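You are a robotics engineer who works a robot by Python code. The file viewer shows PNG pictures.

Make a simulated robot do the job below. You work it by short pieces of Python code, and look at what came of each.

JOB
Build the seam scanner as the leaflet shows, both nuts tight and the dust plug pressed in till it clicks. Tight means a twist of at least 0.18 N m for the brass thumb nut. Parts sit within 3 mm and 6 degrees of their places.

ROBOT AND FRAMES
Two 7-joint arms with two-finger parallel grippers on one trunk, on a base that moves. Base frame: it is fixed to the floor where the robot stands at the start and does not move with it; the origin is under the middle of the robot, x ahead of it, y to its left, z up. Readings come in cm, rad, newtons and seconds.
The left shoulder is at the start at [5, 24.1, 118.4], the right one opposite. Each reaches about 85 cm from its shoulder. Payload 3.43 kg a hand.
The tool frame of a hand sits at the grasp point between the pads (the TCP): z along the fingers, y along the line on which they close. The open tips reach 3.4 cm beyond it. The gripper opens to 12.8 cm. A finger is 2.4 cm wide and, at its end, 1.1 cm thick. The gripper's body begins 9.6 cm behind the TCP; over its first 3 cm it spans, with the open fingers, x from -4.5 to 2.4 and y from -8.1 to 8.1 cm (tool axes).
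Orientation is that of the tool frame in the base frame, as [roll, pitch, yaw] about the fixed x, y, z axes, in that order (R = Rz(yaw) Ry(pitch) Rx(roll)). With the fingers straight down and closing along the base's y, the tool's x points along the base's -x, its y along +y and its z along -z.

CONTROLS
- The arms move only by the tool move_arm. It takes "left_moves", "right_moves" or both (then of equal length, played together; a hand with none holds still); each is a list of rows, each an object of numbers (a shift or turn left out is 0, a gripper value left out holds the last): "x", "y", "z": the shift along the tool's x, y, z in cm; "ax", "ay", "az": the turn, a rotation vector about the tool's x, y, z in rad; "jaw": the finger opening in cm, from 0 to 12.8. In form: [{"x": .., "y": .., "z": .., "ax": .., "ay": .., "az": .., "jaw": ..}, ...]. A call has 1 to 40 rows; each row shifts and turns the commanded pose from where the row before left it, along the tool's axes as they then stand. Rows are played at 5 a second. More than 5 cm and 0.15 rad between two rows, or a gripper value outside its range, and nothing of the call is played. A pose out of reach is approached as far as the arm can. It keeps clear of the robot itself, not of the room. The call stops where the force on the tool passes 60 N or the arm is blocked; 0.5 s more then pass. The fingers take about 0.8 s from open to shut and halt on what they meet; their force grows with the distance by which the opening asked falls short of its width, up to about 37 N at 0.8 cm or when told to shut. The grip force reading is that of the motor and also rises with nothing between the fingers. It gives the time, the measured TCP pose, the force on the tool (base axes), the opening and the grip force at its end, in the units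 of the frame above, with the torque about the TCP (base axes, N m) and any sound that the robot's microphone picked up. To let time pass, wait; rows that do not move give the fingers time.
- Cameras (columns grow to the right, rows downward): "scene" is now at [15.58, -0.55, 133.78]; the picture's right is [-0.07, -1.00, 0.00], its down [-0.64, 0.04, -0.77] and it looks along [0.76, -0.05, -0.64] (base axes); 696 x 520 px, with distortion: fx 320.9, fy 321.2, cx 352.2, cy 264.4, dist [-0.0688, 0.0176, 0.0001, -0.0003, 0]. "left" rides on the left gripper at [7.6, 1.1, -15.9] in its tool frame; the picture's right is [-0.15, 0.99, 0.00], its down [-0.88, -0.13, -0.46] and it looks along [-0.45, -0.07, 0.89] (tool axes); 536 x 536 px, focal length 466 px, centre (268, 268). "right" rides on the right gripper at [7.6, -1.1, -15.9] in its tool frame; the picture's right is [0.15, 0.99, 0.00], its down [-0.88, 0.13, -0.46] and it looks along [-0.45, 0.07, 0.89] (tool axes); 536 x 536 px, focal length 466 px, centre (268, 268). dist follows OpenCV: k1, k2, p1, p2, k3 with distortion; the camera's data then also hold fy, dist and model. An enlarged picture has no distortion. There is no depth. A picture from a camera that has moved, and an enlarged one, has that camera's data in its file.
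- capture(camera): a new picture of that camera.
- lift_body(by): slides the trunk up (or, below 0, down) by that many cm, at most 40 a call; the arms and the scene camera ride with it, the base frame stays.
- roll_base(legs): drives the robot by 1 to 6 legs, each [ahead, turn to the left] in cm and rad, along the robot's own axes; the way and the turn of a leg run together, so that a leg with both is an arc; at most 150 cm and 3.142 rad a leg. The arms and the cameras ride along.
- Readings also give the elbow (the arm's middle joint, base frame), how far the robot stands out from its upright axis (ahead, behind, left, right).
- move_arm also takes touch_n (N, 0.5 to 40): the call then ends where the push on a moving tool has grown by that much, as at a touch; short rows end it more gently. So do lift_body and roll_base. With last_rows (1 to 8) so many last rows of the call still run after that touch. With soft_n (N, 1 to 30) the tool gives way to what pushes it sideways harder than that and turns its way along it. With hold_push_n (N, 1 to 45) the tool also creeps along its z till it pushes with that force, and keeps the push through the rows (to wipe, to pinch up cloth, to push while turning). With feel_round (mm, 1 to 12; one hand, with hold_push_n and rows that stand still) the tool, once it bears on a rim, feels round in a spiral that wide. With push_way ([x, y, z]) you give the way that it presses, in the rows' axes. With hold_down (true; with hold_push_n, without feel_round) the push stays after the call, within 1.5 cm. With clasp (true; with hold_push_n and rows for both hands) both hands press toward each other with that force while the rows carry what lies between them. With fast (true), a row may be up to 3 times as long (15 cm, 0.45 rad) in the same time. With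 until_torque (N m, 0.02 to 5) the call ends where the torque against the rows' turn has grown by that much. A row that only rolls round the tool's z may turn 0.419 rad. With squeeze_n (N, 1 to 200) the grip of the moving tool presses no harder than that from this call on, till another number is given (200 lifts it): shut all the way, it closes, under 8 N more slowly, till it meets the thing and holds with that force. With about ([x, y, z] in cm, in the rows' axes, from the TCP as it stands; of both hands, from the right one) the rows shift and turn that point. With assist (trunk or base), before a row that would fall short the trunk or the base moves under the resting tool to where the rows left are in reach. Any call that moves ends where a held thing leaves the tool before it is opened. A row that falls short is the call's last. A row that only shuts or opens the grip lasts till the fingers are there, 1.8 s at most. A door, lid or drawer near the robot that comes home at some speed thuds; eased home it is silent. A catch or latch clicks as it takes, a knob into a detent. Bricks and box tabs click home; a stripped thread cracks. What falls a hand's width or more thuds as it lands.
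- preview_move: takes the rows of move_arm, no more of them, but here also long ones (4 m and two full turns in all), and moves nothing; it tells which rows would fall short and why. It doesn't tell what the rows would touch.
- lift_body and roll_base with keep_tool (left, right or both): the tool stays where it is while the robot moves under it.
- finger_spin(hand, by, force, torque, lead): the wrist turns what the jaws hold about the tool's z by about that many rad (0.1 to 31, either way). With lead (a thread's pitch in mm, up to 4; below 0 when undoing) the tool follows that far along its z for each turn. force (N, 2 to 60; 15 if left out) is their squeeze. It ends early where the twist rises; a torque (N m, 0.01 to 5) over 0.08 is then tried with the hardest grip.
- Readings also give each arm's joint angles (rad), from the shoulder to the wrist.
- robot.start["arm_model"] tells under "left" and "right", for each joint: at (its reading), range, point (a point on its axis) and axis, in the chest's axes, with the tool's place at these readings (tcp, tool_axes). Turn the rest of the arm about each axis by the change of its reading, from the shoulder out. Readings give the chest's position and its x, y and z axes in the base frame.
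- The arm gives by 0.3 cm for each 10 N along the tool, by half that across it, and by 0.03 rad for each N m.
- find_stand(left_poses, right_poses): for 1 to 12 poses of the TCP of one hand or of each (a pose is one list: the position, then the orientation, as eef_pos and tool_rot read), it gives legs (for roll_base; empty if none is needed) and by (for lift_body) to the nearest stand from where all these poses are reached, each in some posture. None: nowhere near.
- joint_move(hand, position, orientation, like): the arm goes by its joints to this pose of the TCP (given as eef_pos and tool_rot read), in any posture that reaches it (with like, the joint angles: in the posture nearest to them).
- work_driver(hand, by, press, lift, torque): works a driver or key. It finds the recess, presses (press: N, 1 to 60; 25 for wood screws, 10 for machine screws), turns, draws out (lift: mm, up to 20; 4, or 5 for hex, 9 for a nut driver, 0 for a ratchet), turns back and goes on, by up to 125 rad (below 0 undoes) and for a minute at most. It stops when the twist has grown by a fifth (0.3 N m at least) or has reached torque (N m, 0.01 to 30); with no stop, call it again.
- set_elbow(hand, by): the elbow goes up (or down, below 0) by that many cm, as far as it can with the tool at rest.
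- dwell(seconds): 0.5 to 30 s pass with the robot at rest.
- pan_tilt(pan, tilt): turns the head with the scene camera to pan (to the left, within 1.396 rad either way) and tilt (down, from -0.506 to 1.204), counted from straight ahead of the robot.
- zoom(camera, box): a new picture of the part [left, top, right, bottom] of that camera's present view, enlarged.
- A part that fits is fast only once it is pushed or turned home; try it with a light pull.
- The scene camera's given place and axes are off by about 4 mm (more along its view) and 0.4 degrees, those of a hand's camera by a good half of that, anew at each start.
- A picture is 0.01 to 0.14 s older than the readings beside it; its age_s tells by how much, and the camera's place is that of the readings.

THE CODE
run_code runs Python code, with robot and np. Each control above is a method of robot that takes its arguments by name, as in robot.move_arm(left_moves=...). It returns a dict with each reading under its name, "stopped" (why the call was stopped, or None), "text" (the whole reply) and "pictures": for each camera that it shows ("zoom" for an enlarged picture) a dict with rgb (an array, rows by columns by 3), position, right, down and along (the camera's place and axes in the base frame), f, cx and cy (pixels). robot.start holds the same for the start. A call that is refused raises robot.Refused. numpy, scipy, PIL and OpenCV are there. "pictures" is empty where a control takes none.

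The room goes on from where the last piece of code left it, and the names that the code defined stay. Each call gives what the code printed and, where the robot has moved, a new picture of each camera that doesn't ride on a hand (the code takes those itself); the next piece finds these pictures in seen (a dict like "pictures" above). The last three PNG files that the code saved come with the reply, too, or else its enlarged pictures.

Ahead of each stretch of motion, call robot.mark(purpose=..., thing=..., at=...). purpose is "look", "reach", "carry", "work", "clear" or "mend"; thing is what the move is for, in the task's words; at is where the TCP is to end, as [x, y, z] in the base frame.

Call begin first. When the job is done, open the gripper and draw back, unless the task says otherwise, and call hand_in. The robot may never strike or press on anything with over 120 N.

Request:
begin()

```text
The code runs in /workdir/runs/start0.
time_s: 0.0
left_eef_pos: [37.02, 4.06, 115.93]
left_tool_rot: [3.141, -0.002, -3.141]
left_contact_force: [0.2, 0.0, 0.5]
left_moment: [0.03, 0.05, 0.02]
left_finger_gap: 12.79
left_grip_force: 0.1
left_joint angles: [1.927, 0.321, -1.295, 1.696, 1.976, -1.894, 1.491]
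left_elbow: [33.1, 31.94, 129.48]
right_eef_pos: [26.16, -15.8, 116.56]
right_tool_rot: [3.141, 0.001, -3.141]
right_contact_force: [0.4, -0.4, -0.9]
right_moment: [-0.03, 0.0, 0.04]
right_finger_gap: 12.81
right_grip_force: 0.0
right_joint angles: [-0.278, 2.447, 1.025, 2.192, -0.592, 1.452, -1.993]
right_elbow: [12.7, -42.66, 141.79]
trunk travel left (down, up): [-35.5, 4.6]
robot x, y, heading: [0.08, 0.47, -0.003]
stands out: [41.6, 28.0, 38.2, 49.6]
chest position: [0.01, 0.02, 118.38]
chest axes: [[1.0, 0.0, 0.0], [0.0, 1.0, 0.0], [0.0, 0.0, 1.0]]
head pan, tilt: [-0.065, 0.698]
at 0 s; pictures: scene
```

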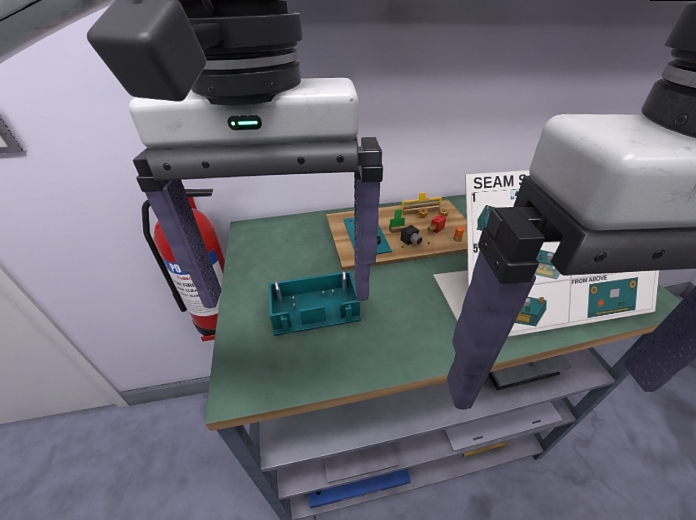

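```python
from PIL import Image
print(robot.start.keys())
print(robot.start['arm_model'])
def save(p,name): Image.fromarray(np.asarray(p['rgb']).astype(np.uint8)).save(name)
for c in ['left','right']:
    r=robot.capture(camera=c)
    p=r['pictures'][c]
    print({k:v for k,v in p.items() if k!='rgb'})
    save(p,c+'.png')
r=robot.zoom(camera='scene',box=[320,170,480,290])
p=r['pictures']['zoom'];print({k:v for k,v in p.items() if k!='rgb'}, p['rgb'].shape)
save(p,'z.png')
```

```text
dict_keys(['stopped', 'text', 'time_s', 'left_eef_pos', 'left_tool_rot', 'left_contact_force', 'left_moment', 'left_finger_gap', 'left_grip_force', 'left_joint angles', 'left_elbow', 'right_eef_pos', 'right_tool_rot', 'right_contact_force', 'right_moment', 'right_finger_gap', 'right_grip_force', 'right_joint angles', 'right_elbow', 'trunk travel left (down, up)', 'robot x, y, heading', 'stands out', 'chest position', 'chest axes', 'head pan, tilt', 'pictures', 'arm_model'])
{'left': {'at': [1.92684, 0.32114, -1.29416, 1.69646, 1.97571, -1.89351, 1.49086], 'range': [[-1.15192, 2.96706], [-0.40143, 2.56563], [-2.56563, 2.56563], [0.03491, 2.51327], [-2.86234, 2.86234], [-2.00713, 2.00713], [-3.00197, 3.00197]], 'point': [[5.0, 17.68, 0.0], [5.0, 24.12, 0.0], [13.27, 27.05, 3.08], [32.95, 32.07, 10.98], [35.49, 23.4, 14.77], [37.05, 4.12, 21.25], [37.05, 4.11, 15.75]], 'axis': [[0.0, -1.0, 0.0], [-0.3486, 0.0, 0.9373], [-0.8894, -0.3156, -0.3308], [0.4161, -0.2591, -0.8716], [-0.0764, 0.9452, -0.3174], [-0.9968, -0.0805, 0.0001], [0.0, 0.0004, 1.0]], 'slides': [False, False, False, False, False, False, False], 'tcp': [37.05, 4.11, -2.35], 'tool_axes': [[-1.0, -0.0006, 0.0], [-0.0006, 1.0, -0.0004], [0.0, -0.0004, -1.0]]}, 'right': {'at': [-0.27786, 2.44695, 1.02398, 2.19178, -0.59202, 1.45211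, -1.99229], 'range': [[-1.15192, 2.96706], [-0.40143, 2.56563], [-2.56563, 2.56563], [0.03491, 2.51327], [-2.86234, 2.86234], [-2.00713, 2.00713], [-3.00197, 3.00197]], 'point': [[5.0, -17.67, 0.0], [5.0, -24.11, 0.0], [6.96, -30.07, 6.87], [12.83, -42.64, 23.67], [17.83, -34.22, 24.18], [26.11, -15.74, 21.77], [26.11, -15.74, 16.27]], 'axis': [[0.0, -1.0, 0.0], [-0.9617, 0.0, 0.2742], [0.2107, -0.64, 0.7389], [-0.7301, 0.3995, 0.5543], [0.4061, 0.9062, -0.1182], [-0.9125, 0.409, 0.0003], [-0.0002, 0.0002, -1.0]], 'slides': [False, False, False, False, False, False, False], 'tcp': [26.11, -15.73, -1.83], 'tool_axes': [[-1.0, -0.0002, 0.0002], [-0.0002, 1.0, 0.0002], [-0.0002, 0.0002, -1.0]]}}
{'position': array([ 29.46,   5.29, 132.03]), 'right': array([ 1.466e-01,  9.892e-01, -4.000e-04]), 'down': array([ 0.8808, -0.1304,  0.455 ]), 'along': array([ 0.4501, -0.067 , -0.8904]), 'f': 465.5, 'cx': 268.0, 'cy': 268.0, 'age_s': 0.022}
{'position': array([ 18.48, -16.82, 132.4 ]), 'right': array([-1.471e-01,  9.891e-01, -6.000e-04]), 'down': array([0.88  , 0.1311, 0.4565]), 'along': array([ 0.4516,  0.0666, -0.8897]), 'f': 465.5, 'cx': 268.0, 'cy': 268.0, 'age_s': 0.046}
{'position': array([ 15.58,  -0.55, 133.78]), 'right': array([-0.0651, -0.9979,  0.    ]), 'down': array([-0.6416,  0.0418, -0.7659]), 'along': array([ 0.7643, -0.0498, -0.6429]), 'f': 1362.5, 'cx': 140.7, 'cy': 407.2, 'age_s': 0.03} (517, 696, 3)
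at 0 s; pictures: left.png, right.png, z.png
```

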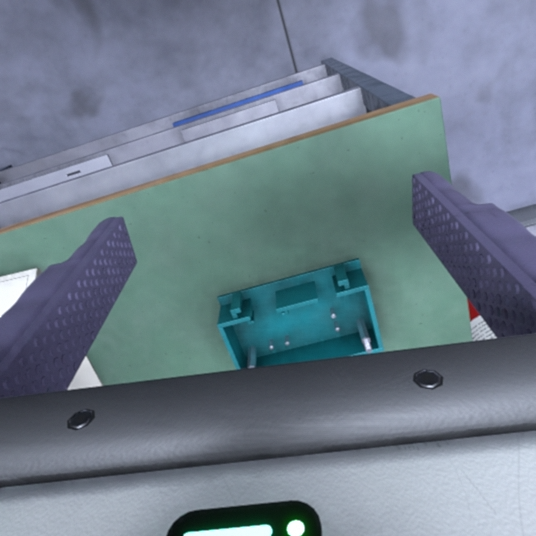

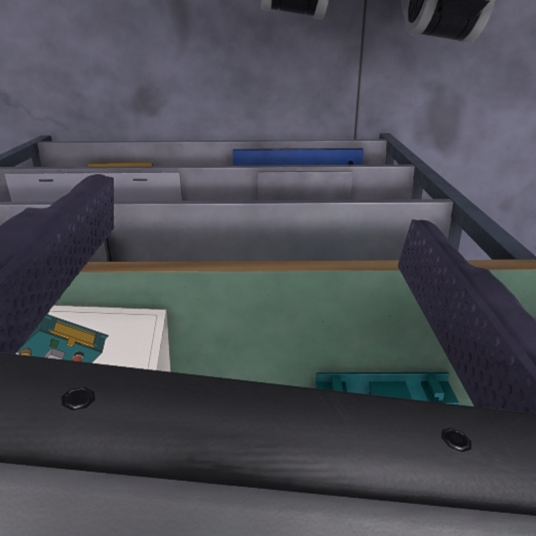

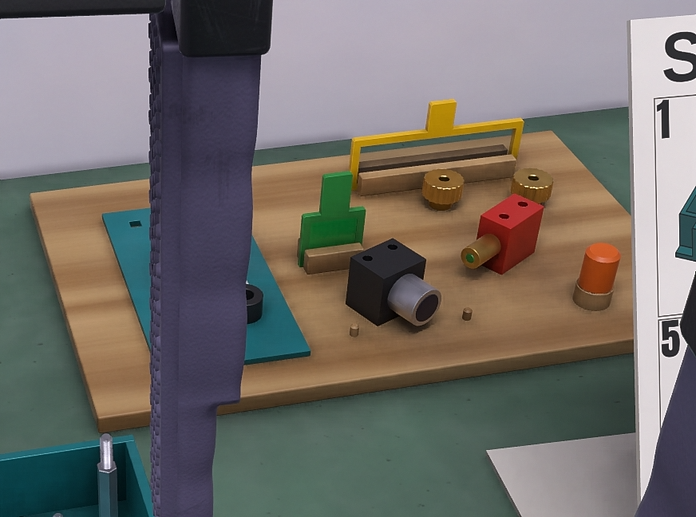

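```python
def zoom(cam,box,name=None):
    r=robot.zoom(camera=cam,box=list(box)); p=r['pictures']['zoom']
    if name: save(p,name)
    return p
zh=zoom('scene',[255,255,375,345],'z1.png')
zl=zoom('scene',[450,160,680,340],'z2.png')
zl=zoom('left',[200,230,400,400],'z3.png')
print(robot.start['text'])
print({k:v for k,v in robot.start['pictures']['scene'].items() if k!='rgb'})
```

```text
time_s: 0.0
left_eef_pos: [37.02, 4.06, 115.93]
left_tool_rot: [3.141, -0.002, -3.141]
left_contact_force: [0.2, 0.0, 0.5]
left_moment: [0.03, 0.05, 0.02]
left_finger_gap: 12.79
left_grip_force: 0.1
left_joint angles: [1.927, 0.321, -1.295, 1.696, 1.976, -1.894, 1.491]
left_elbow: [33.1, 31.94, 129.48]
right_eef_pos: [26.16, -15.8, 116.56]
right_tool_rot: [3.141, 0.001, -3.141]
right_contact_force: [0.4, -0.4, -0.9]
right_moment: [-0.03, 0.0, 0.04]
right_finger_gap: 12.81
right_grip_force: 0.0
right_joint angles: [-0.278, 2.447, 1.025, 2.192, -0.592, 1.452, -1.993]
right_elbow: [12.7, -42.66, 141.79]
trunk travel left (down, up): [-35.5, 4.6]
robot x, y, heading: [0.08, 0.47, -0.003]
stands out: [41.6, 28.0, 38.2, 49.6]
chest position: [0.01, 0.02, 118.38]
chest axes: [[1.0, 0.0, 0.0], [0.0, 1.0, 0.0], [0.0, 0.0, 1.0]]
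head pan, tilt: [-0.065, 0.698]
{'position': array([ 15.58,  -0.55, 133.78]), 'right': array([-0.0651, -0.9979,  0.    ]), 'down': array([-0.6416,  0.0418, -0.7659]), 'along': array([ 0.7643, -0.0498, -0.6429]), 'f': 320.9, 'cx': 352.2, 'cy': 264.4, 'fy': 321.2, 'dist': array([-0.0688,  0.0176,  0.0001, -0.0003,  0.    ]), 'model': 'radial', 'age_s': 0.03}
at 0 s; pictures: z1.png, z2.png, z3.png
```

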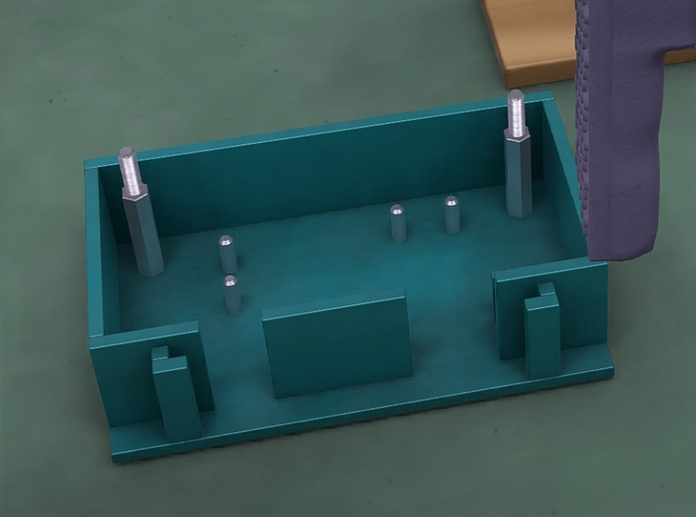

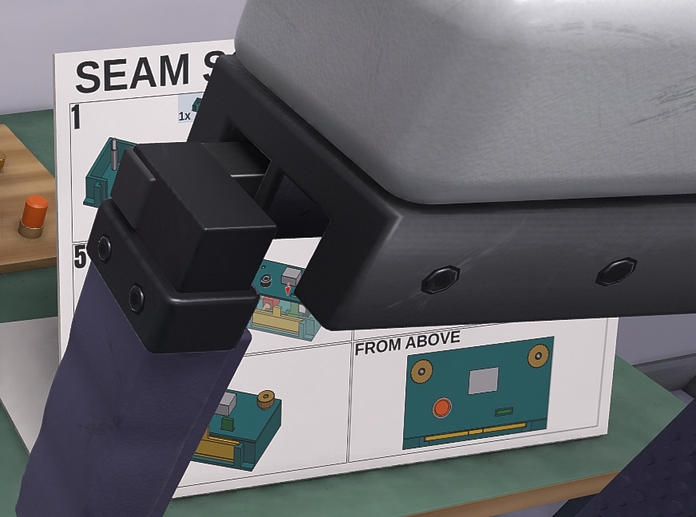

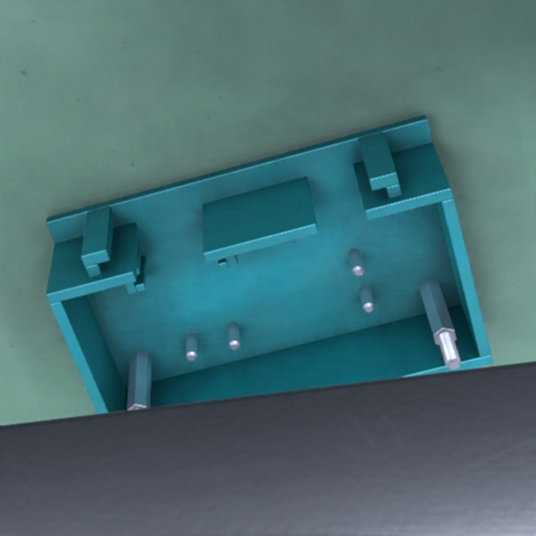

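```python
import cv2
from scipy.spatial.transform import Rotation as Rot
np.set_printoptions(precision=3,suppress=True,linewidth=150)
def ray(p,u,v):
    if 'dist' in p and p['dist'] is not None and np.any(p['dist']):
        K=np.array([[p['f'],0,p['cx']],[0,p.get('fy',p['f']),p['cy']],[0,0,1]])
        x,y=cv2.undistortPoints(np.array([[[u,v]]],float),K,np.array(p['dist']))[0,0]
    else:
        x=(u-p['cx'])/p['f']; y=(v-p['cy'])/p.get('fy',p['f'])
    d=np.array(p['along'])+x*np.array(p['right'])+y*np.array(p['down'])
    return np.array(p['position'],float),d/np.linalg.norm(d)
def onz(p,u,v,z):
    o,d=ray(p,u,v); return o+d*(z-o[2])/d[2]
def tri(*obs):
    A=np.zeros((3,3));b=np.zeros(3);rs=[]
    for p,u,v in obs:
        o,d=ray(p,u,v);M=np.eye(3)-np.outer(d,d);A+=M;b+=M@o;rs.append((o,M))
    X=np.linalg.solve(A,b)
    return X,[round(float(np.linalg.norm(M@(X-o))),3) for o,M in rs]
def proj(p,X):
    d=np.asarray(X,float)-np.array(p['position'])
    z=d@np.array(p['along']);x=d@np.array(p['right'])/z;y=d@np.array(p['down'])/z
    if 'dist' in p and p['dist'] is not None and np.any(p['dist']):
        k1,k2,p1,p2,k3=p['dist'];r2=x*x+y*y;s=1+k1*r2+k2*r2*r2+k3*r2**3
        x,y=x*s+2*p1*x*y+p2*(r2+2*x*x),y*s+p1*(r2+2*y*y)+2*p2*x*y
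    return np.stack([p['cx']+p['f']*x,p['cy']+p.get('fy',p['f'])*y],-1)
zl0=zl; zh0=zh
pairs={'studL':((127,152),(453,364)),'pinLb':((226,239),(368,308)),'pinLf':((230,279),(359,271)),'pinR1':((397,208),(235,345)),'pinR2':((451,200),(191,357)),
'baseFL':((112,456),(427,116)),'baseFR':((613,367),(47,218)),'wallFL':((90,348),(451,189)),'wallFR':((607,263),(47,294)),'wallBL':((84,161),(492,364)),'midL':((263,320),(317,224)),'midR':((405,295),(205,254))}
for k,(a,b) in pairs.items(): print(k,*tri((zh,*a),(zl,*b)))
```

```text
studL [61.502 11.351 91.536] [0.189, 0.189]
pinLb [61.225  8.5   87.426] [0.197, 0.197]
pinLf [59.306  8.249 87.403] [0.224, 0.224]
pinR1 [62.467  2.541 87.288] [0.235, 0.235]
pinR2 [62.905  0.561 87.155] [0.191, 0.191]
baseFL [53.051 11.712 86.097] [0.222, 0.222]
baseFR [55.58  -4.647 86.114] [0.26, 0.26]
wallFL [54.475 11.963 89.728] [0.183, 0.183]
wallFR [57.139 -4.569 89.561] [0.206, 0.206]
wallBL [63.189 13.288 89.673] [0.151, 0.151]
midL [55.426  6.65  89.543] [0.208, 0.208]
midR [56.113  2.088 89.633] [0.196, 0.196]
at 0 s; pictures: none, as the robot has not moved
```

```python
S0=robot.start['pictures']['scene']
for n,(u,v) in {'benchFL':(207,424),'benchF2':(446,377),'benchF3':(655,327),'benchBL':(231,222),'leafBR':(655,312),'leafBL':(510,336),'leaffoot':(433,274)}.items(): print(n,onz(S0,u,v,85.6))
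zb=zoom('scene',[320,170,480,290]); zb0=zb
for n,(u,v,z) in {'boardFL':(97,420,86.8),'boardBL':(30,194,86.8),'boardBR':(553,131,86.8),'cam':(386,255,90),'laser':(511,210,90),'plug':(601,250,90),'nut1':(443,178,89),'nut2':(532,176,89),'green':(337,175,92.5),'yellow':(442,101,92.5),'lidBL':(103,213,87),'lidFR':(310,352,87)}.items(): print(n,onz(zb,u,v,z))
dn=[np.pi,0,np.pi+0.15]
print(robot.find_stand(right_poses=[[58,4,88]+dn,[61,11,91]+dn,[85,-26,92]+dn,[73,-17,88]+dn])['text'])
print(robot.find_stand(left_poses=[[58,4,88]+dn,[61,11,91]+dn,[85,-26,92]+dn,[73,-17,88]+dn])['text'])
```

```text
benchFL [37.304 19.764 85.6  ]
benchF2 [ 42.791 -17.967  85.6  ]
benchF3 [ 49.737 -62.896  85.6  ]
benchBL [93.526 28.454 85.6  ]
leafBR [ 53.437 -66.079  85.6  ]
leafBL [ 50.126 -32.445  85.6  ]
leaffoot [ 68.295 -22.327  85.6  ]
boardFL [70.528 -1.808 86.8  ]
boardBL [93.721  1.672 86.8  ]
boardBR [ 99.846 -35.256  86.8  ]
cam [ 80.326 -18.941  90.   ]
laser [ 84.656 -27.462  90.   ]
plug [ 80.029 -31.478  90.   ]
nut1 [ 90.302 -24.787  89.   ]
nut2 [ 90.177 -30.536  89.   ]
green [ 85.21  -16.719  92.5  ]
yellow [ 93.979 -25.09   92.5  ]
lidBL [90.741 -3.017 87.   ]
lidFR [ 75.383 -13.967  87.   ]
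legs: [[0.0, -0.983], [27.04, 0.0], [0.0, 2.03]]
by: 0.0
legs: [[0.0, -0.983], [27.04, 0.0], [0.0, -0.065]]
by: 0.0
at 0 s; pictures: scene, 008_zoom.png
```

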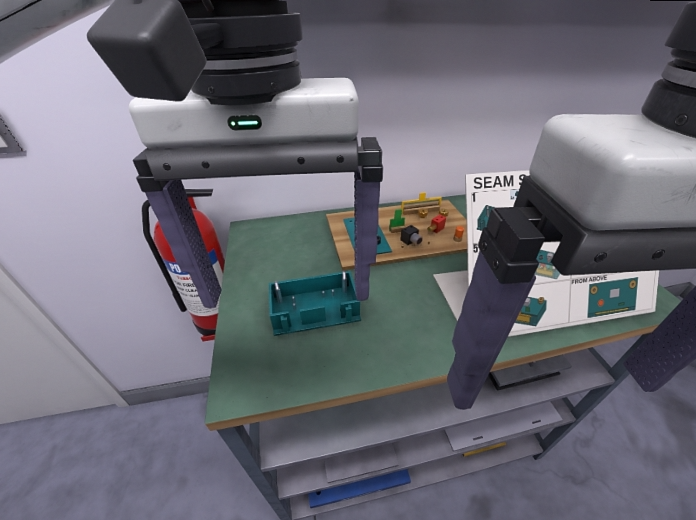

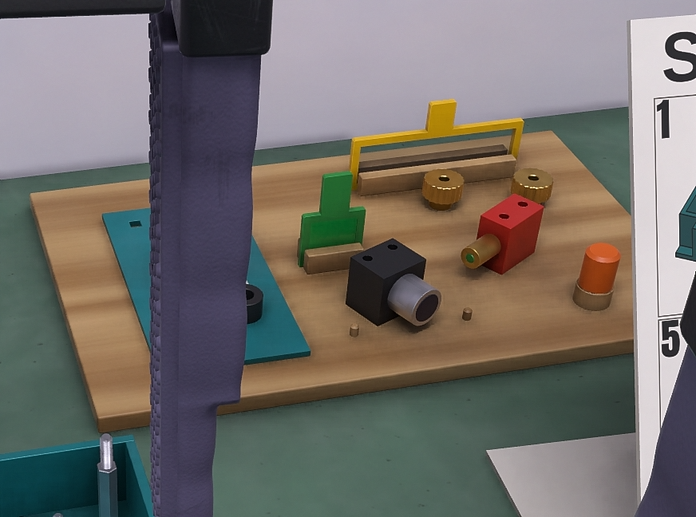

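```python
AM=robot.start['arm_model']
def fk(hand,q):
    m=AM[hand];R=np.eye(3);t=np.zeros(3);P=[];A=[]
    for i in range(7):
        a=np.array(m['axis'][i]);a=a/np.linalg.norm(a);p=np.array(m['point'][i])
        P.append(R@p+t);A.append(R@a)
        Ri=Rot.from_rotvec(a*(q[i]-m['at'][i])).as_matrix()
        t=R@(p-Ri@p)+t;R=R@Ri
    return R@np.array(m['tcp'])+t,R@np.array(m['tool_axes']).T,np.array(P),np.array(A)
for h in ['left','right']:
    p,R,P,A=fk(h,[0,0,0,0.035,0,0,0]);print(h,p,'\n',R,'\n',P,'\n',A)
for n,(u,v,z) in {'camTL':(350,258,90),'camTB':(393,237,90),'camTR':(426,256,90),'camTF':(383,279,90),'camh1':(368,258,90),'camh2':(392,247,90),'lash1':(506,216,90),'lash2':(523,204,90),'yL':(353,139,91),'yR':(523,119,91),'gL':(303,214,90.5),'gR':(365,207,90.5)}.items(): print(n,onz(zb,u,v,z))
pr=robot.capture(camera='right')['pictures']['right'];pr0=pr
pl0=robot.capture(camera='left')['pictures']['left']
for uv in [(295,15),(450,38),(495,5)]: print(onz(pr,*uv,5))
print('edge',onz(pr,100,271,85.6),onz(pr,530,269,85.6),onz(pl0,440,97,85.6),onz(pl0,0,232,85.6))
print('leaflet corner',onz(pr,167,309,85.8),onz(pr,60,305,85.8))
def yawpose(p,yaw): return list(p)+[np.pi,0,yaw]
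r=robot.find_stand(right_poses=[yawpose([58,4,88],np.pi+.15),yawpose([61,11,91],np.pi+.15),yawpose([94.5,-25,92],np.pi/2+.15),yawpose([94.5,-25,99],np.pi/2+.15),yawpose([91,-31,90],np.pi+.15),yawpose([80,-31,90],np.pi+.15)]);print(r)
```

```text
left [  6.908  24.113 -84.627] 
 [[-0.999  0.     0.035]
 [ 0.     1.    -0.   ]
 [-0.035 -0.    -0.999]] 
 [[  5.     17.68    0.   ]
 [  5.     24.12    0.   ]
 [  5.004  24.115  -9.299]
 [  7.007  24.11  -30.999]
 [  5.35   24.11  -40.655]
 [  6.07   24.109 -61.042]
 [  6.272  24.108 -66.538]] 
 [[ 0.    -1.     0.   ]
 [ 1.     0.     0.   ]
 [-0.     0.     1.   ]
 [-0.    -1.     0.   ]
 [-0.035  0.     0.999]
 [-0.    -1.     0.   ]
 [-0.035  0.     0.999]]
right [  6.891 -24.103 -84.629] 
 [[-0.999 -0.     0.035]
 [-0.     1.    -0.   ]
 [-0.035 -0.    -0.999]] 
 [[  5.    -17.67    0.   ]
 [  5.    -24.11    0.   ]
 [  5.002 -24.104  -9.304]
 [  7.007 -24.11  -30.999]
 [  5.345 -24.107 -40.663]
 [  6.058 -24.11  -61.044]
 [  6.252 -24.109 -66.54 ]] 
 [[ 0.    -1.     0.   ]
 [-1.     0.    -0.   ]
 [ 0.    -0.    -1.   ]
 [ 0.    -1.     0.   ]
 [ 0.035 -0.    -0.999]
 [ 0.    -1.     0.   ]
 [ 0.035 -0.    -0.999]]
camTL [ 80.155 -16.813  90.   ]
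camTB [ 82.174 -19.735  90.   ]
camTR [ 80.074 -21.219  90.   ]
camTF [ 77.94  -18.281  90.   ]
camh1 [ 80.087 -17.846  90.   ]
camh2 [ 81.128 -19.458  90.   ]
lash1 [ 84.01  -26.978  90.   ]
lash2 [ 85.283 -28.377  90.   ]
yL [ 92.115 -19.11   91.   ]
yR [ 94.02  -30.675  91.   ]
gL [ 84.232 -14.693  90.5  ]
gR [ 84.769 -18.521  90.5  ]
[ 14.537 -10.917   5.   ]
[13.83  27.555  5.   ]
[ 5.459 35.882  5.   ]
edge [ 45.422 -32.104  85.6  ] [37.994 16.005 85.6  ] [37.393 20.496 85.6  ] [ 44.391 -26.141  85.6  ]
leaflet corner [ 49.26  -24.307  85.8  ] [ 50.558 -36.754  85.8  ]
{'stopped': None, 'text': 'legs: [[0.0, -0.983], [27.04, 0.0], [0.0, 2.03]]\nby: 0.0', 'legs': [[0.0, -0.983], [27.04, 0.0], [0.0, 2.03]], 'by': 0.0, 'pictures': {}}
at 0 s; pictures: scene
```

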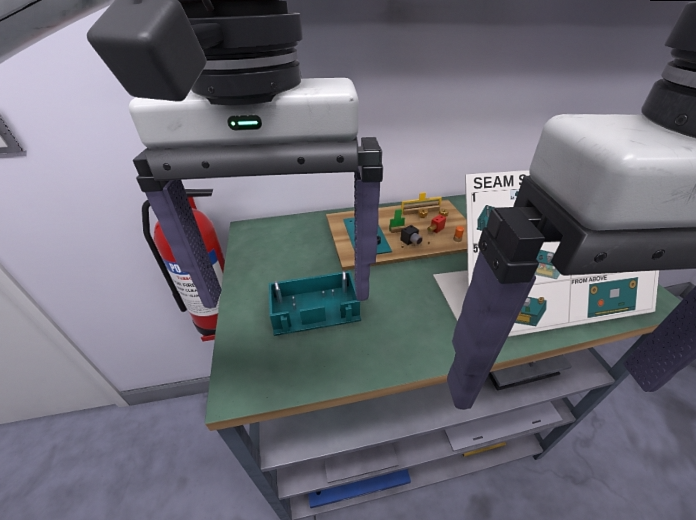

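```python
zoom('right',[230,0,530,120],'z1.png')
zoom('left',[0,0,536,200],'z2.png')
```

```text
at 0 s; pictures: z1.png, z2.png
```

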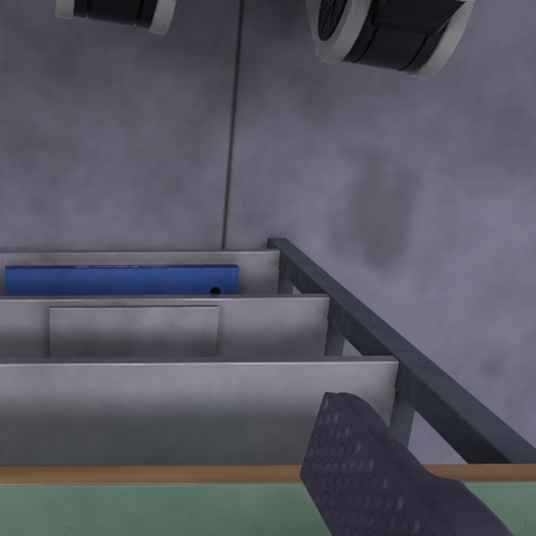

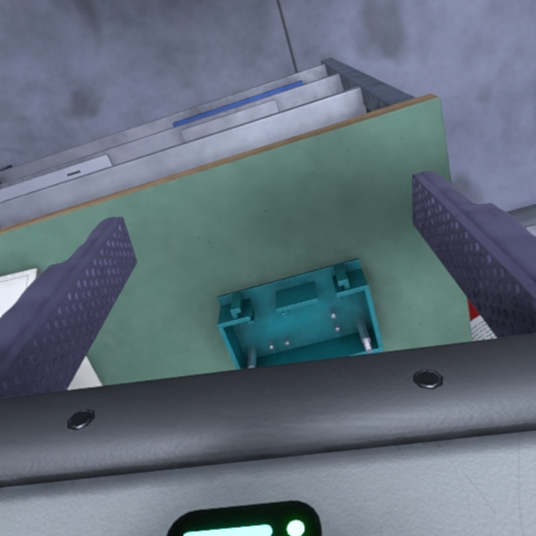

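```python
robot.mark(purpose='look',thing='room between the base and the bench',at=[26.16,-15.8,116.56])
r=robot.pan_tilt(pan=-0.065,tilt=1.2)
print(r['text'])
```

```text
time_s: 1.3
left_eef_pos: [37.02, 4.06, 115.93]
left_tool_rot: [3.141, -0.002, -3.141]
left_contact_force: [0.1, 0.1, 1.2]
left_moment: [-0.01, 0.05, -0.02]
left_finger_gap: 12.79
left_grip_force: 0.2
left_joint angles: [1.927, 0.321, -1.295, 1.696, 1.976, -1.894, 1.491]
left_elbow: [33.1, 31.94, 129.48]
right_eef_pos: [26.16, -15.8, 116.56]
right_tool_rot: [3.141, 0.001, -3.141]
right_contact_force: [-0.7, 0.1, -1.1]
right_moment: [0.01, 0.01, -0.01]
right_finger_gap: 12.81
right_grip_force: 0.0
right_joint angles: [-0.278, 2.447, 1.025, 2.192, -0.592, 1.452, -1.993]
right_elbow: [12.7, -42.66, 141.79]
trunk travel left (down, up): [-35.5, 4.6]
robot x, y, heading: [0.08, 0.47, -0.003]
stands out: [41.6, 28.0, 38.2, 49.6]
chest position: [0.01, 0.02, 118.38]
chest axes: [[1.0, 0.0, 0.0], [0.0, 1.0, 0.0], [0.0, 0.0, 1.0]]
head pan, tilt: [-0.065, 1.199]
at 1 s; pictures: scene
```

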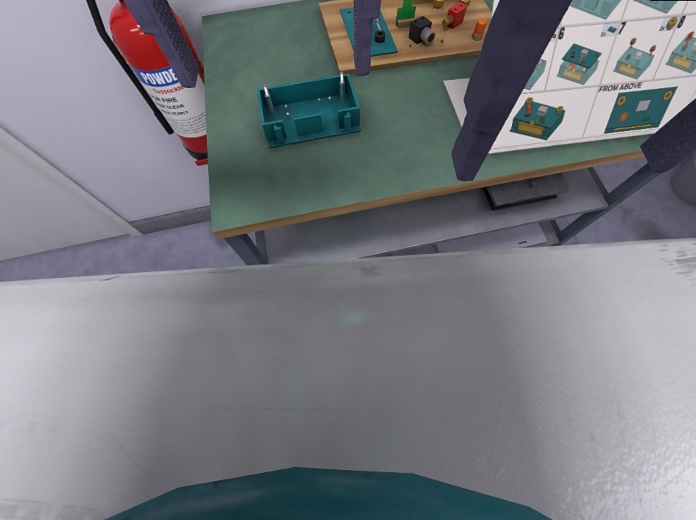

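```python
S1=seen['scene'];print({k:v for k,v in S1.items() if k!='rgb'})
zoom('scene',[530,0,696,110],'z1.png')
zoom('scene',[490,70,696,160],'z2.png')
zb1=zoom('scene',[320,0,500,90],'z3.png')
```

```text
{'position': array([ 12.63,  -0.36, 130.14]), 'right': array([-0.065, -0.998,  0.   ]), 'down': array([-0.929,  0.061, -0.364]), 'along': array([ 0.363, -0.024, -0.931]), 'f': 320.9, 'cx': 352.2, 'cy': 264.4, 'fy': 321.2, 'dist': array([-0.069,  0.018,  0.   , -0.   ,  0.   ]), 'model': 'radial', 'age_s': 0.029}
at 1 s; pictures: z1.png, z2.png, z3.png
```

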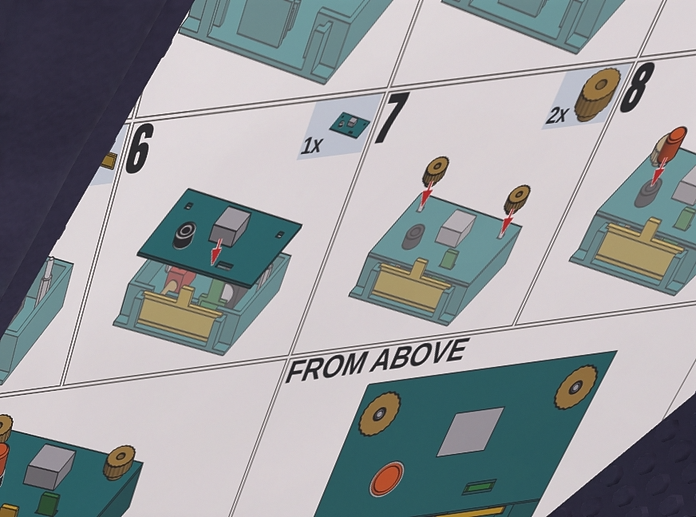

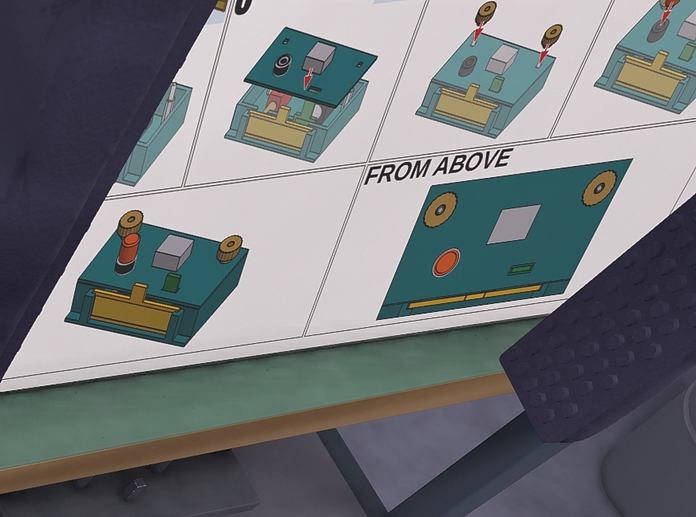

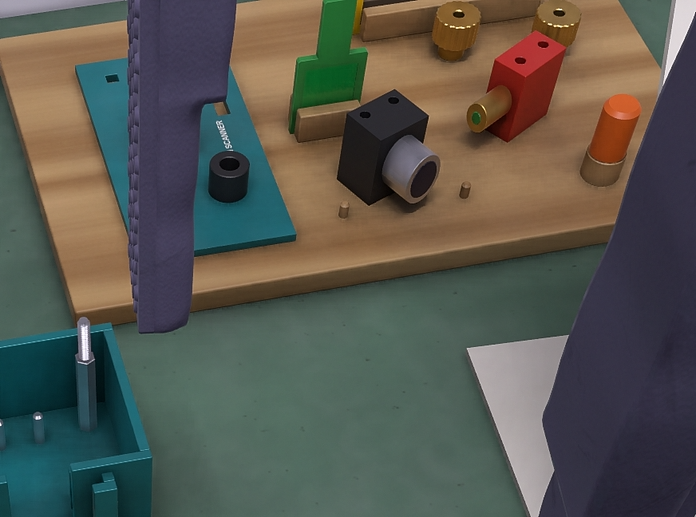

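```python
robot.mark(purpose='look',thing='leaflet',at=[26.16,-15.8,116.56])
robot.pan_tilt(pan=0.25,tilt=0.88)
robot.mark(purpose='reach',thing='stand at the bench from which the parts and the housing are in reach',at=[39.7,2.1,116.6])
r=robot.roll_base(legs=[[0,-0.8]])
print(r['text'])
```

```text
time_s: 5.1
left_eef_pos: [28.92, -23.52, 116.02]
left_tool_rot: [-3.142, -0.001, 2.349]
left_contact_force: [0.6, -0.9, -1.1]
left_moment: [-0.01, -0.01, -0.02]
left_finger_gap: 12.79
left_grip_force: 0.0
left_joint angles: [1.927, 0.321, -1.293, 1.696, 1.976, -1.894, 1.491]
left_elbow: [45.98, -1.21, 129.36]
right_eef_pos: [7.02, -29.57, 116.57]
right_tool_rot: [3.141, 0.001, 2.348]
right_contact_force: [-0.4, 0.4, 0.7]
right_moment: [0.03, 0.02, -0.01]
right_finger_gap: 12.81
right_grip_force: 0.1
right_joint angles: [-0.278, 2.447, 1.023, 2.192, -0.592, 1.452, -1.993]
right_elbow: [-21.49, -39.23, 142.1]
trunk travel left (down, up): [-35.5, 4.6]
robot x, y, heading: [-0.11, 0.01, -0.795]
stands out: [41.6, 28.0, 38.2, 49.6]
chest position: [0.02, 0.03, 118.38]
chest axes: [[0.7013, -0.7129, 0.0], [0.7129, 0.7013, -0.0002], [0.0001, 0.0001, 1.0]]
head pan, tilt: [0.248, 0.88]
at 5 s; pictures: scene
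```

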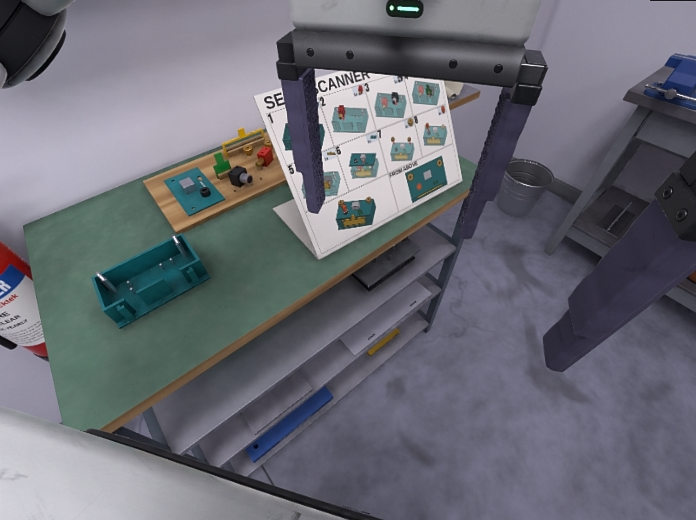

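```python
S2=seen['scene']
zoom('scene',[315,70,415,145],'z1.png')
zoom('scene',[370,65,460,150],'z2.png')
zb2=zoom('scene',[155,120,285,225],'z3.png')
zh2=zoom('scene',[85,230,220,335])
```

```text
at 5 s; pictures: z1.png, z2.png, z3.png
```

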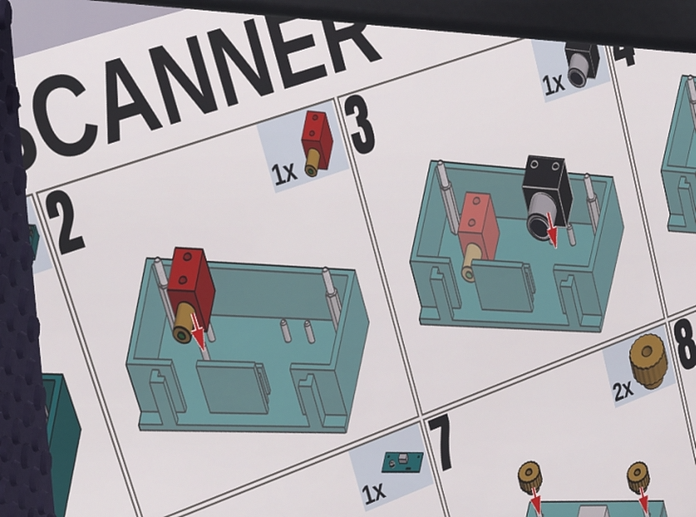

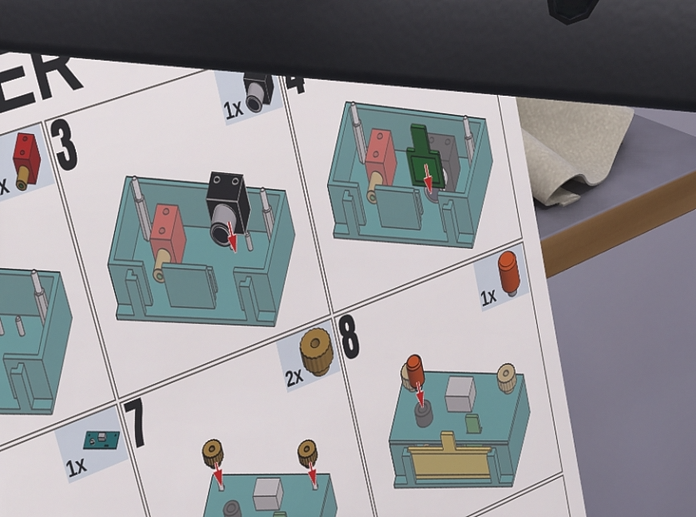

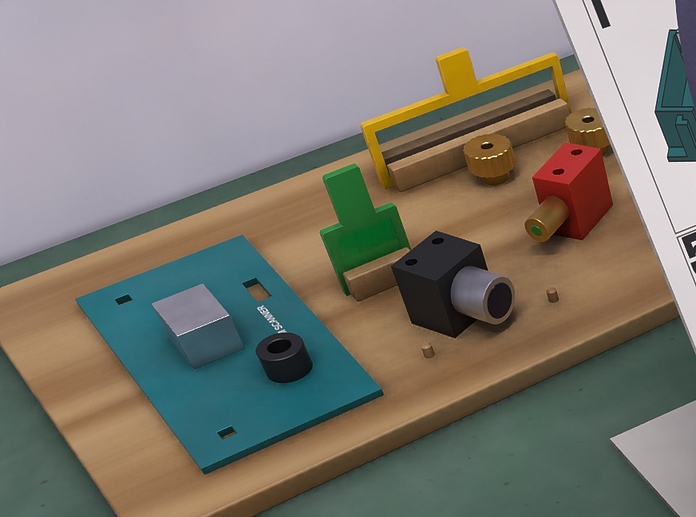

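```python
r=robot.roll_base(legs=[[19.6,0]])
print(r['stopped'],r['robot x, y, heading'],r['chest position'])
```

```text
None [13.54, -13.82, -0.795] [13.82, -13.98, 118.33]
at 7 s; pictures: scene
```

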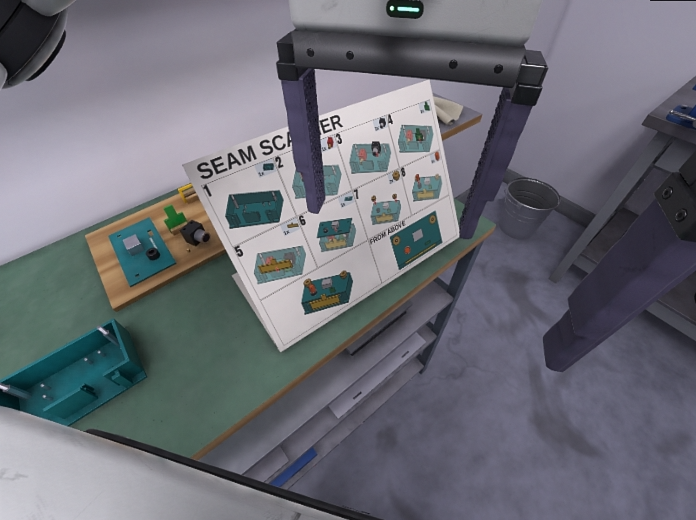

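```python
S3=seen['scene']
zh3=zoom('scene',[0,310,160,430]);zb3=zoom('scene',[95,185,230,295])
zoom('scene',[195,150,345,300],'z1.png')
zoom('scene',[335,95,445,180],'z2.png')
zoom('scene',[285,200,455,325],'z3.png')
```

```text
at 7 s; pictures: z1.png, z2.png, z3.png
```

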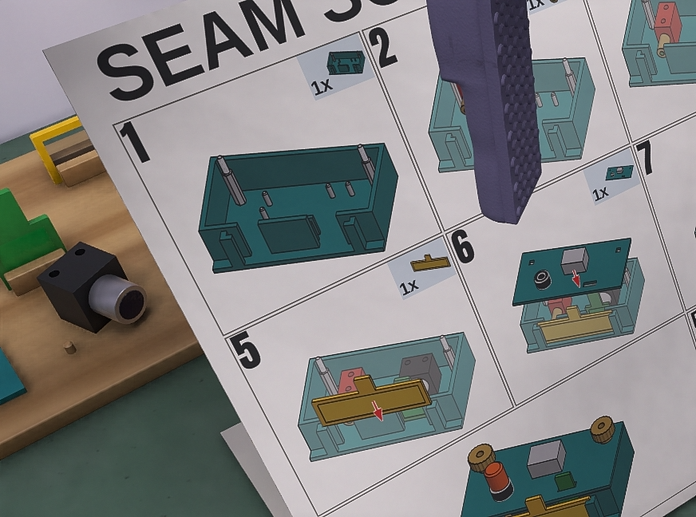

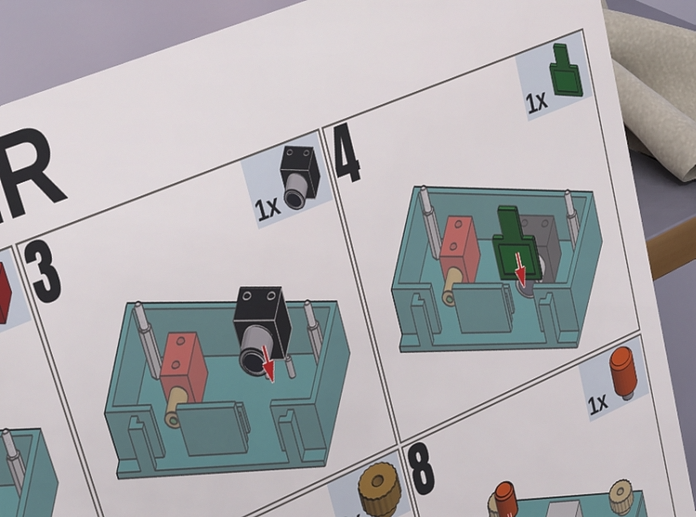

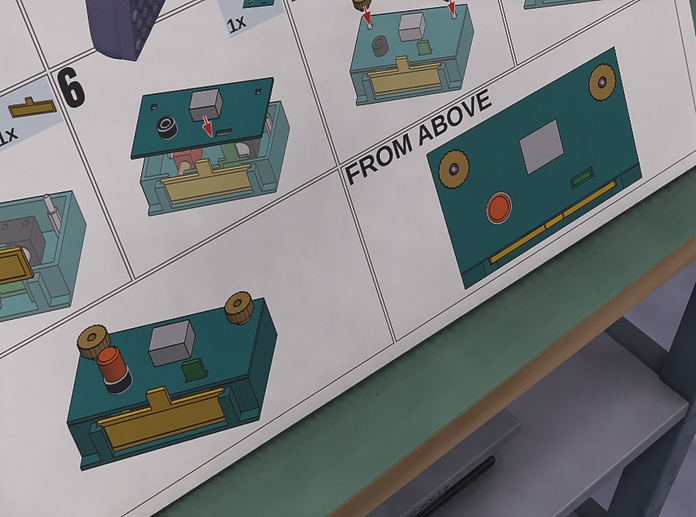

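```python
save(zh2,'a.png');save(zh3,'b.png');save(zb3,'c.png')
```

```text
at 7 s; pictures: a.png, b.png, c.png
```

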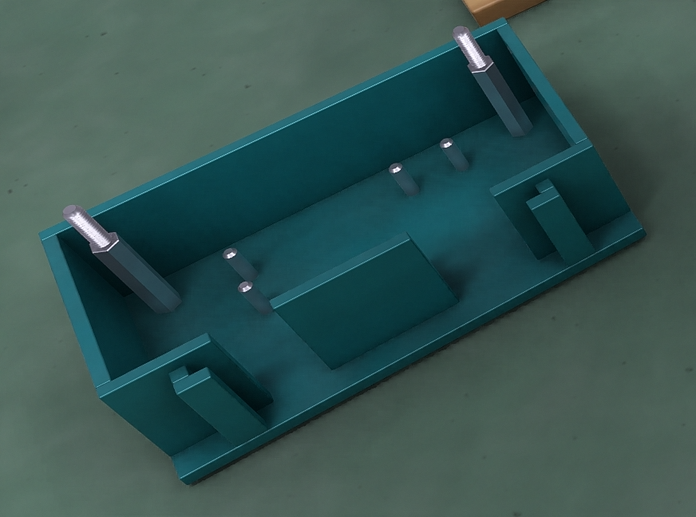

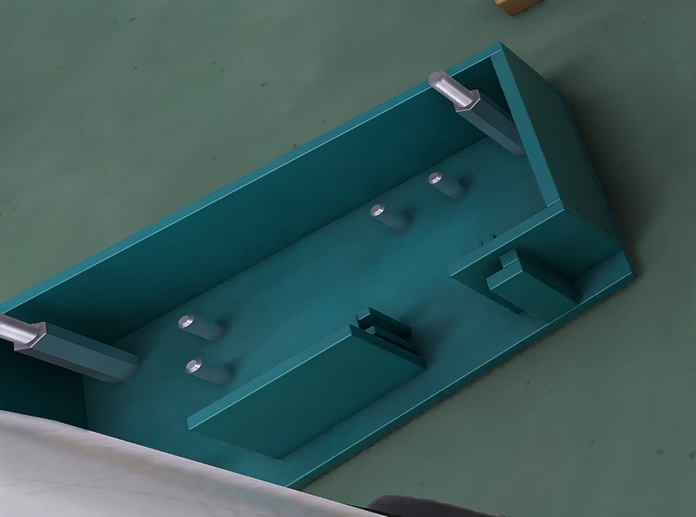

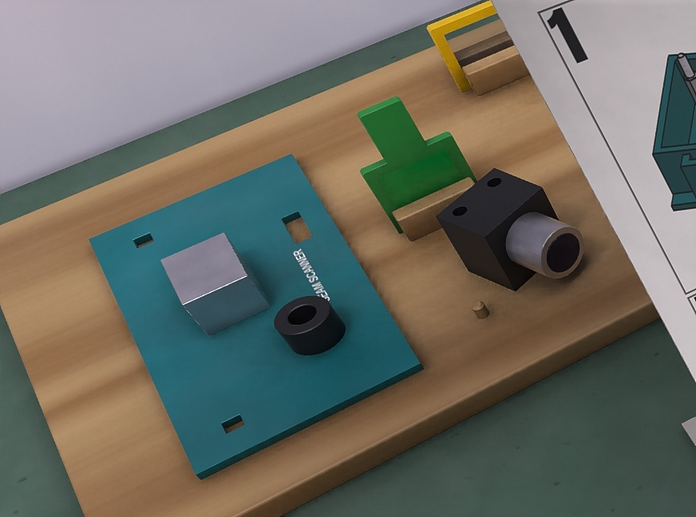

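```python
print('leaf TL',tri((S0,466,174),(S2,254,95),(S3,182,163)))
print('leaf BL',tri((S2,319,259),(S3,281,351),(pr0,167,309)))
print('leaf TR', onz(S3,430,80,111.0))
print('studR',tri((zh0,515,95),(zh2,461,32),(zh3,436,78)))
print('pinLb',tri((zh0,226,240),(zh2,230,255),(zh3,186,321)))
print('pinLf',tri((zh0,230,280),(zh2,245,288),(zh3,194,367)))
print('pinR1',tri((zh0,397,209),(zh2,395,170),(zh3,378,211)))
print('pinR2',tri((zh0,451,201),(zh2,446,145),(zh3,436,178)))
print('wallFR',tri((zh0,607,263),(zh2,593,145),(zh3,564,207)))
print('camh1',tri((zb0,368,258),(zb1,365,115),(zb2,411,262),(zb3,460,211)))
print('camh2',tri((zb0,392,247),(zb1,393,100),(zb2,438,241),(zb3,494,182)))
print('lash1',tri((zb0,506,216),(zb1,520,61),(zb2,558,171)))
print('lidFR',tri((zb0,310,351),(zb1,295,236),(zb2,383,392),(zb3,422,367)))
```

```text
leaf TL (array([ 64.413, -22.835, 111.197]), [0.149, 0.07, 0.082])
leaf BL (array([ 49.645, -24.514,  84.944]), [0.08, 0.093, 0.172])
leaf TR [ 68.715 -64.93  111.   ]
studR (array([64.084, -2.057, 90.849]), [0.241, 0.125, 0.116])
pinLb (array([61.777,  8.477, 86.564]), [0.259, 0.156, 0.11])
pinLf (array([59.755,  8.169, 86.613]), [0.271, 0.136, 0.146])
pinR1 (array([62.856,  2.387, 86.626]), [0.277, 0.149, 0.143])
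pinR2 (array([63.227,  0.428, 86.57 ]), [0.258, 0.145, 0.126])
wallFR (array([57.455, -4.781, 89.117]), [0.191, 0.111, 0.082])
camh1 (array([ 80.864, -17.984,  89.198]), [0.25, 0.189, 0.146, 0.195])
camh2 (array([ 81.994, -19.666,  89.171]), [0.221, 0.206, 0.165, 0.193])
lash1 (array([ 85.097, -27.223,  89.137]), [0.241, 0.17, 0.199])
lidFR (array([ 76.277, -14.124,  85.978]), [0.321, 0.219, 0.201, 0.251])
at 7 s; pictures: none, as the robot has not moved
```

```python
r=robot.roll_base(legs=[[0,1.93]])
print(r['stopped'])
r=robot.pan_tilt(pan=-0.95,tilt=0.75)
print(r['text']); last=r
```

```text
None
time_s: 13.8
left_eef_pos: [26.58, 20.92, 116.05]
left_tool_rot: [-3.141, 0.0, -2.034]
left_contact_force: [-1.0, 0.2, -0.6]
left_moment: [-0.04, 0.0, 0.01]
left_finger_gap: 12.79
left_grip_force: 0.1
left_joint angles: [1.927, 0.321, -1.293, 1.695, 1.974, -1.894, 1.491]
left_elbow: [-0.05, 29.66, 129.33]
right_eef_pos: [39.64, 2.3, 116.58]
right_tool_rot: [3.141, 0.0, -2.032]
right_contact_force: [-0.3, -0.4, 0.8]
right_moment: [-0.02, -0.02, 0.0]
right_finger_gap: 12.81
right_grip_force: 0.0
right_joint angles: [-0.278, 2.447, 1.023, 2.192, -0.592, 1.452, -1.993]
right_elbow: [57.85, -21.46, 141.95]
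trunk travel left (down, up): [-35.5, 4.6]
robot x, y, heading: [13.94, -13.92, 1.107]
stands out: [41.6, 28.0, 38.2, 49.6]
chest position: [13.8, -13.97, 118.33]
chest axes: [[0.4448, 0.8957, 0.0], [-0.8957, 0.4448, 0.0], [0.0, 0.0, 1.0]]
head pan, tilt: [-0.949, 0.75]
at 14 s; pictures: scene
```

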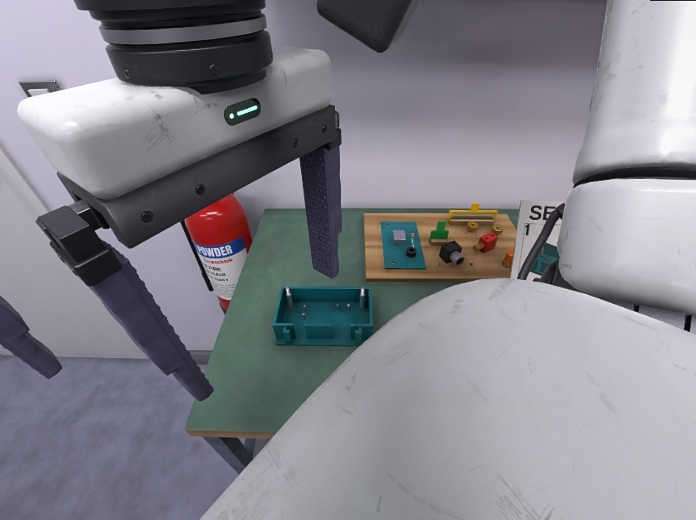

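```python
S4=seen['scene'];print({k:v for k,v in S4.items() if k!='rgb'})
zh4=zoom('scene',[265,272,381,359],'a.png')
zb4=zoom('scene',[375,190,520,290],'b.png')
r=robot.capture(camera='right');pr1=r['pictures']['right'];save(pr1,'c.png');print(r.keys())
```

```text
{'position': array([ 25.22,  -6.44, 133.34]), 'right': array([ 0.16 , -0.987,  0.   ]), 'down': array([-0.673, -0.109, -0.732]), 'along': array([ 0.722,  0.117, -0.682]), 'f': 320.9, 'cx': 352.2, 'cy': 264.4, 'fy': 321.2, 'dist': array([-0.069,  0.018,  0.   , -0.   ,  0.   ]), 'model': 'radial', 'age_s': 0.027}
dict_keys(['stopped', 'text', 'taken', 'pictures'])
at 14 s; pictures: a.png, b.png, c.png
```

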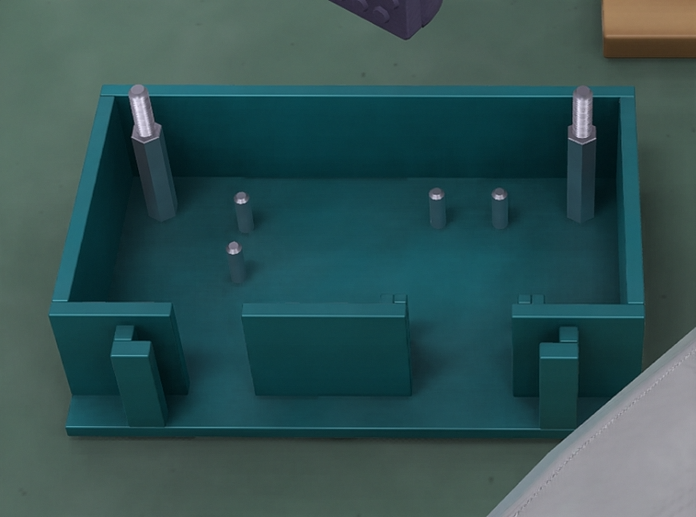

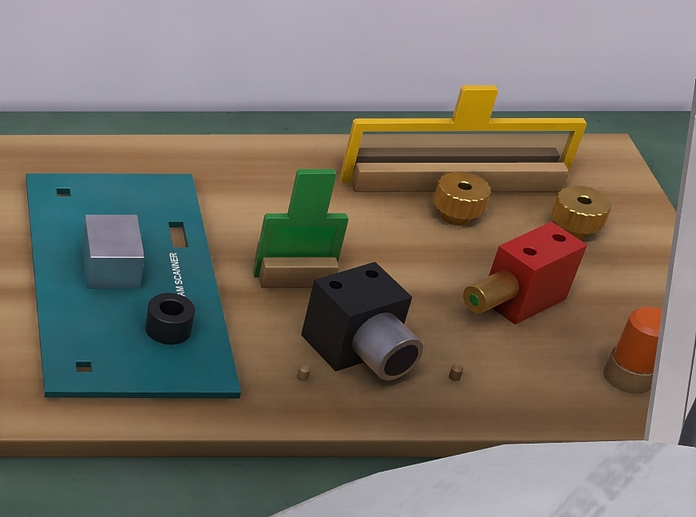

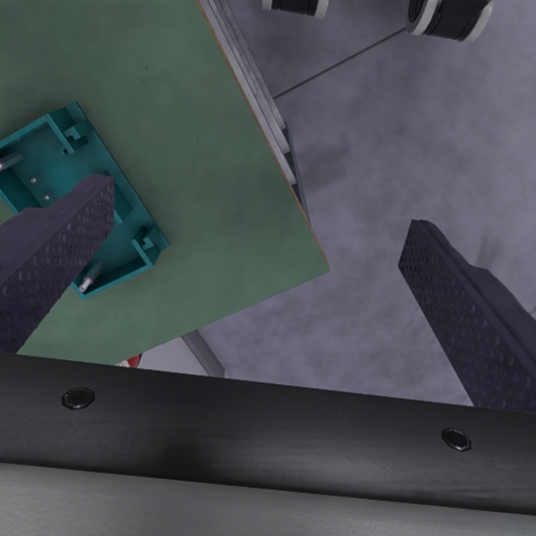

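```python
zr1=zoom('right',[0,95,210,305],'a.png');print({k:v for k,v in zr1.items() if k!='rgb'});print(r['taken'],r['text'])
print(repr(zr1['position']),zr1['right'].tolist())
```

```text
{'position': array([ 37.2 ,  -4.99, 132.41]), 'right': array([-0.951,  0.308,  0.   ]), 'down': array([0.274, 0.846, 0.458]), 'along': array([ 0.141,  0.435, -0.889]), 'f': 1188.1, 'cx': 684.0, 'cy': 441.6, 'age_s': 0.043}
 taken
array([ 37.2 ,  -4.99, 132.41]) [-0.9514, 0.308, 0.0001]
at 14 s; pictures: a.png
```

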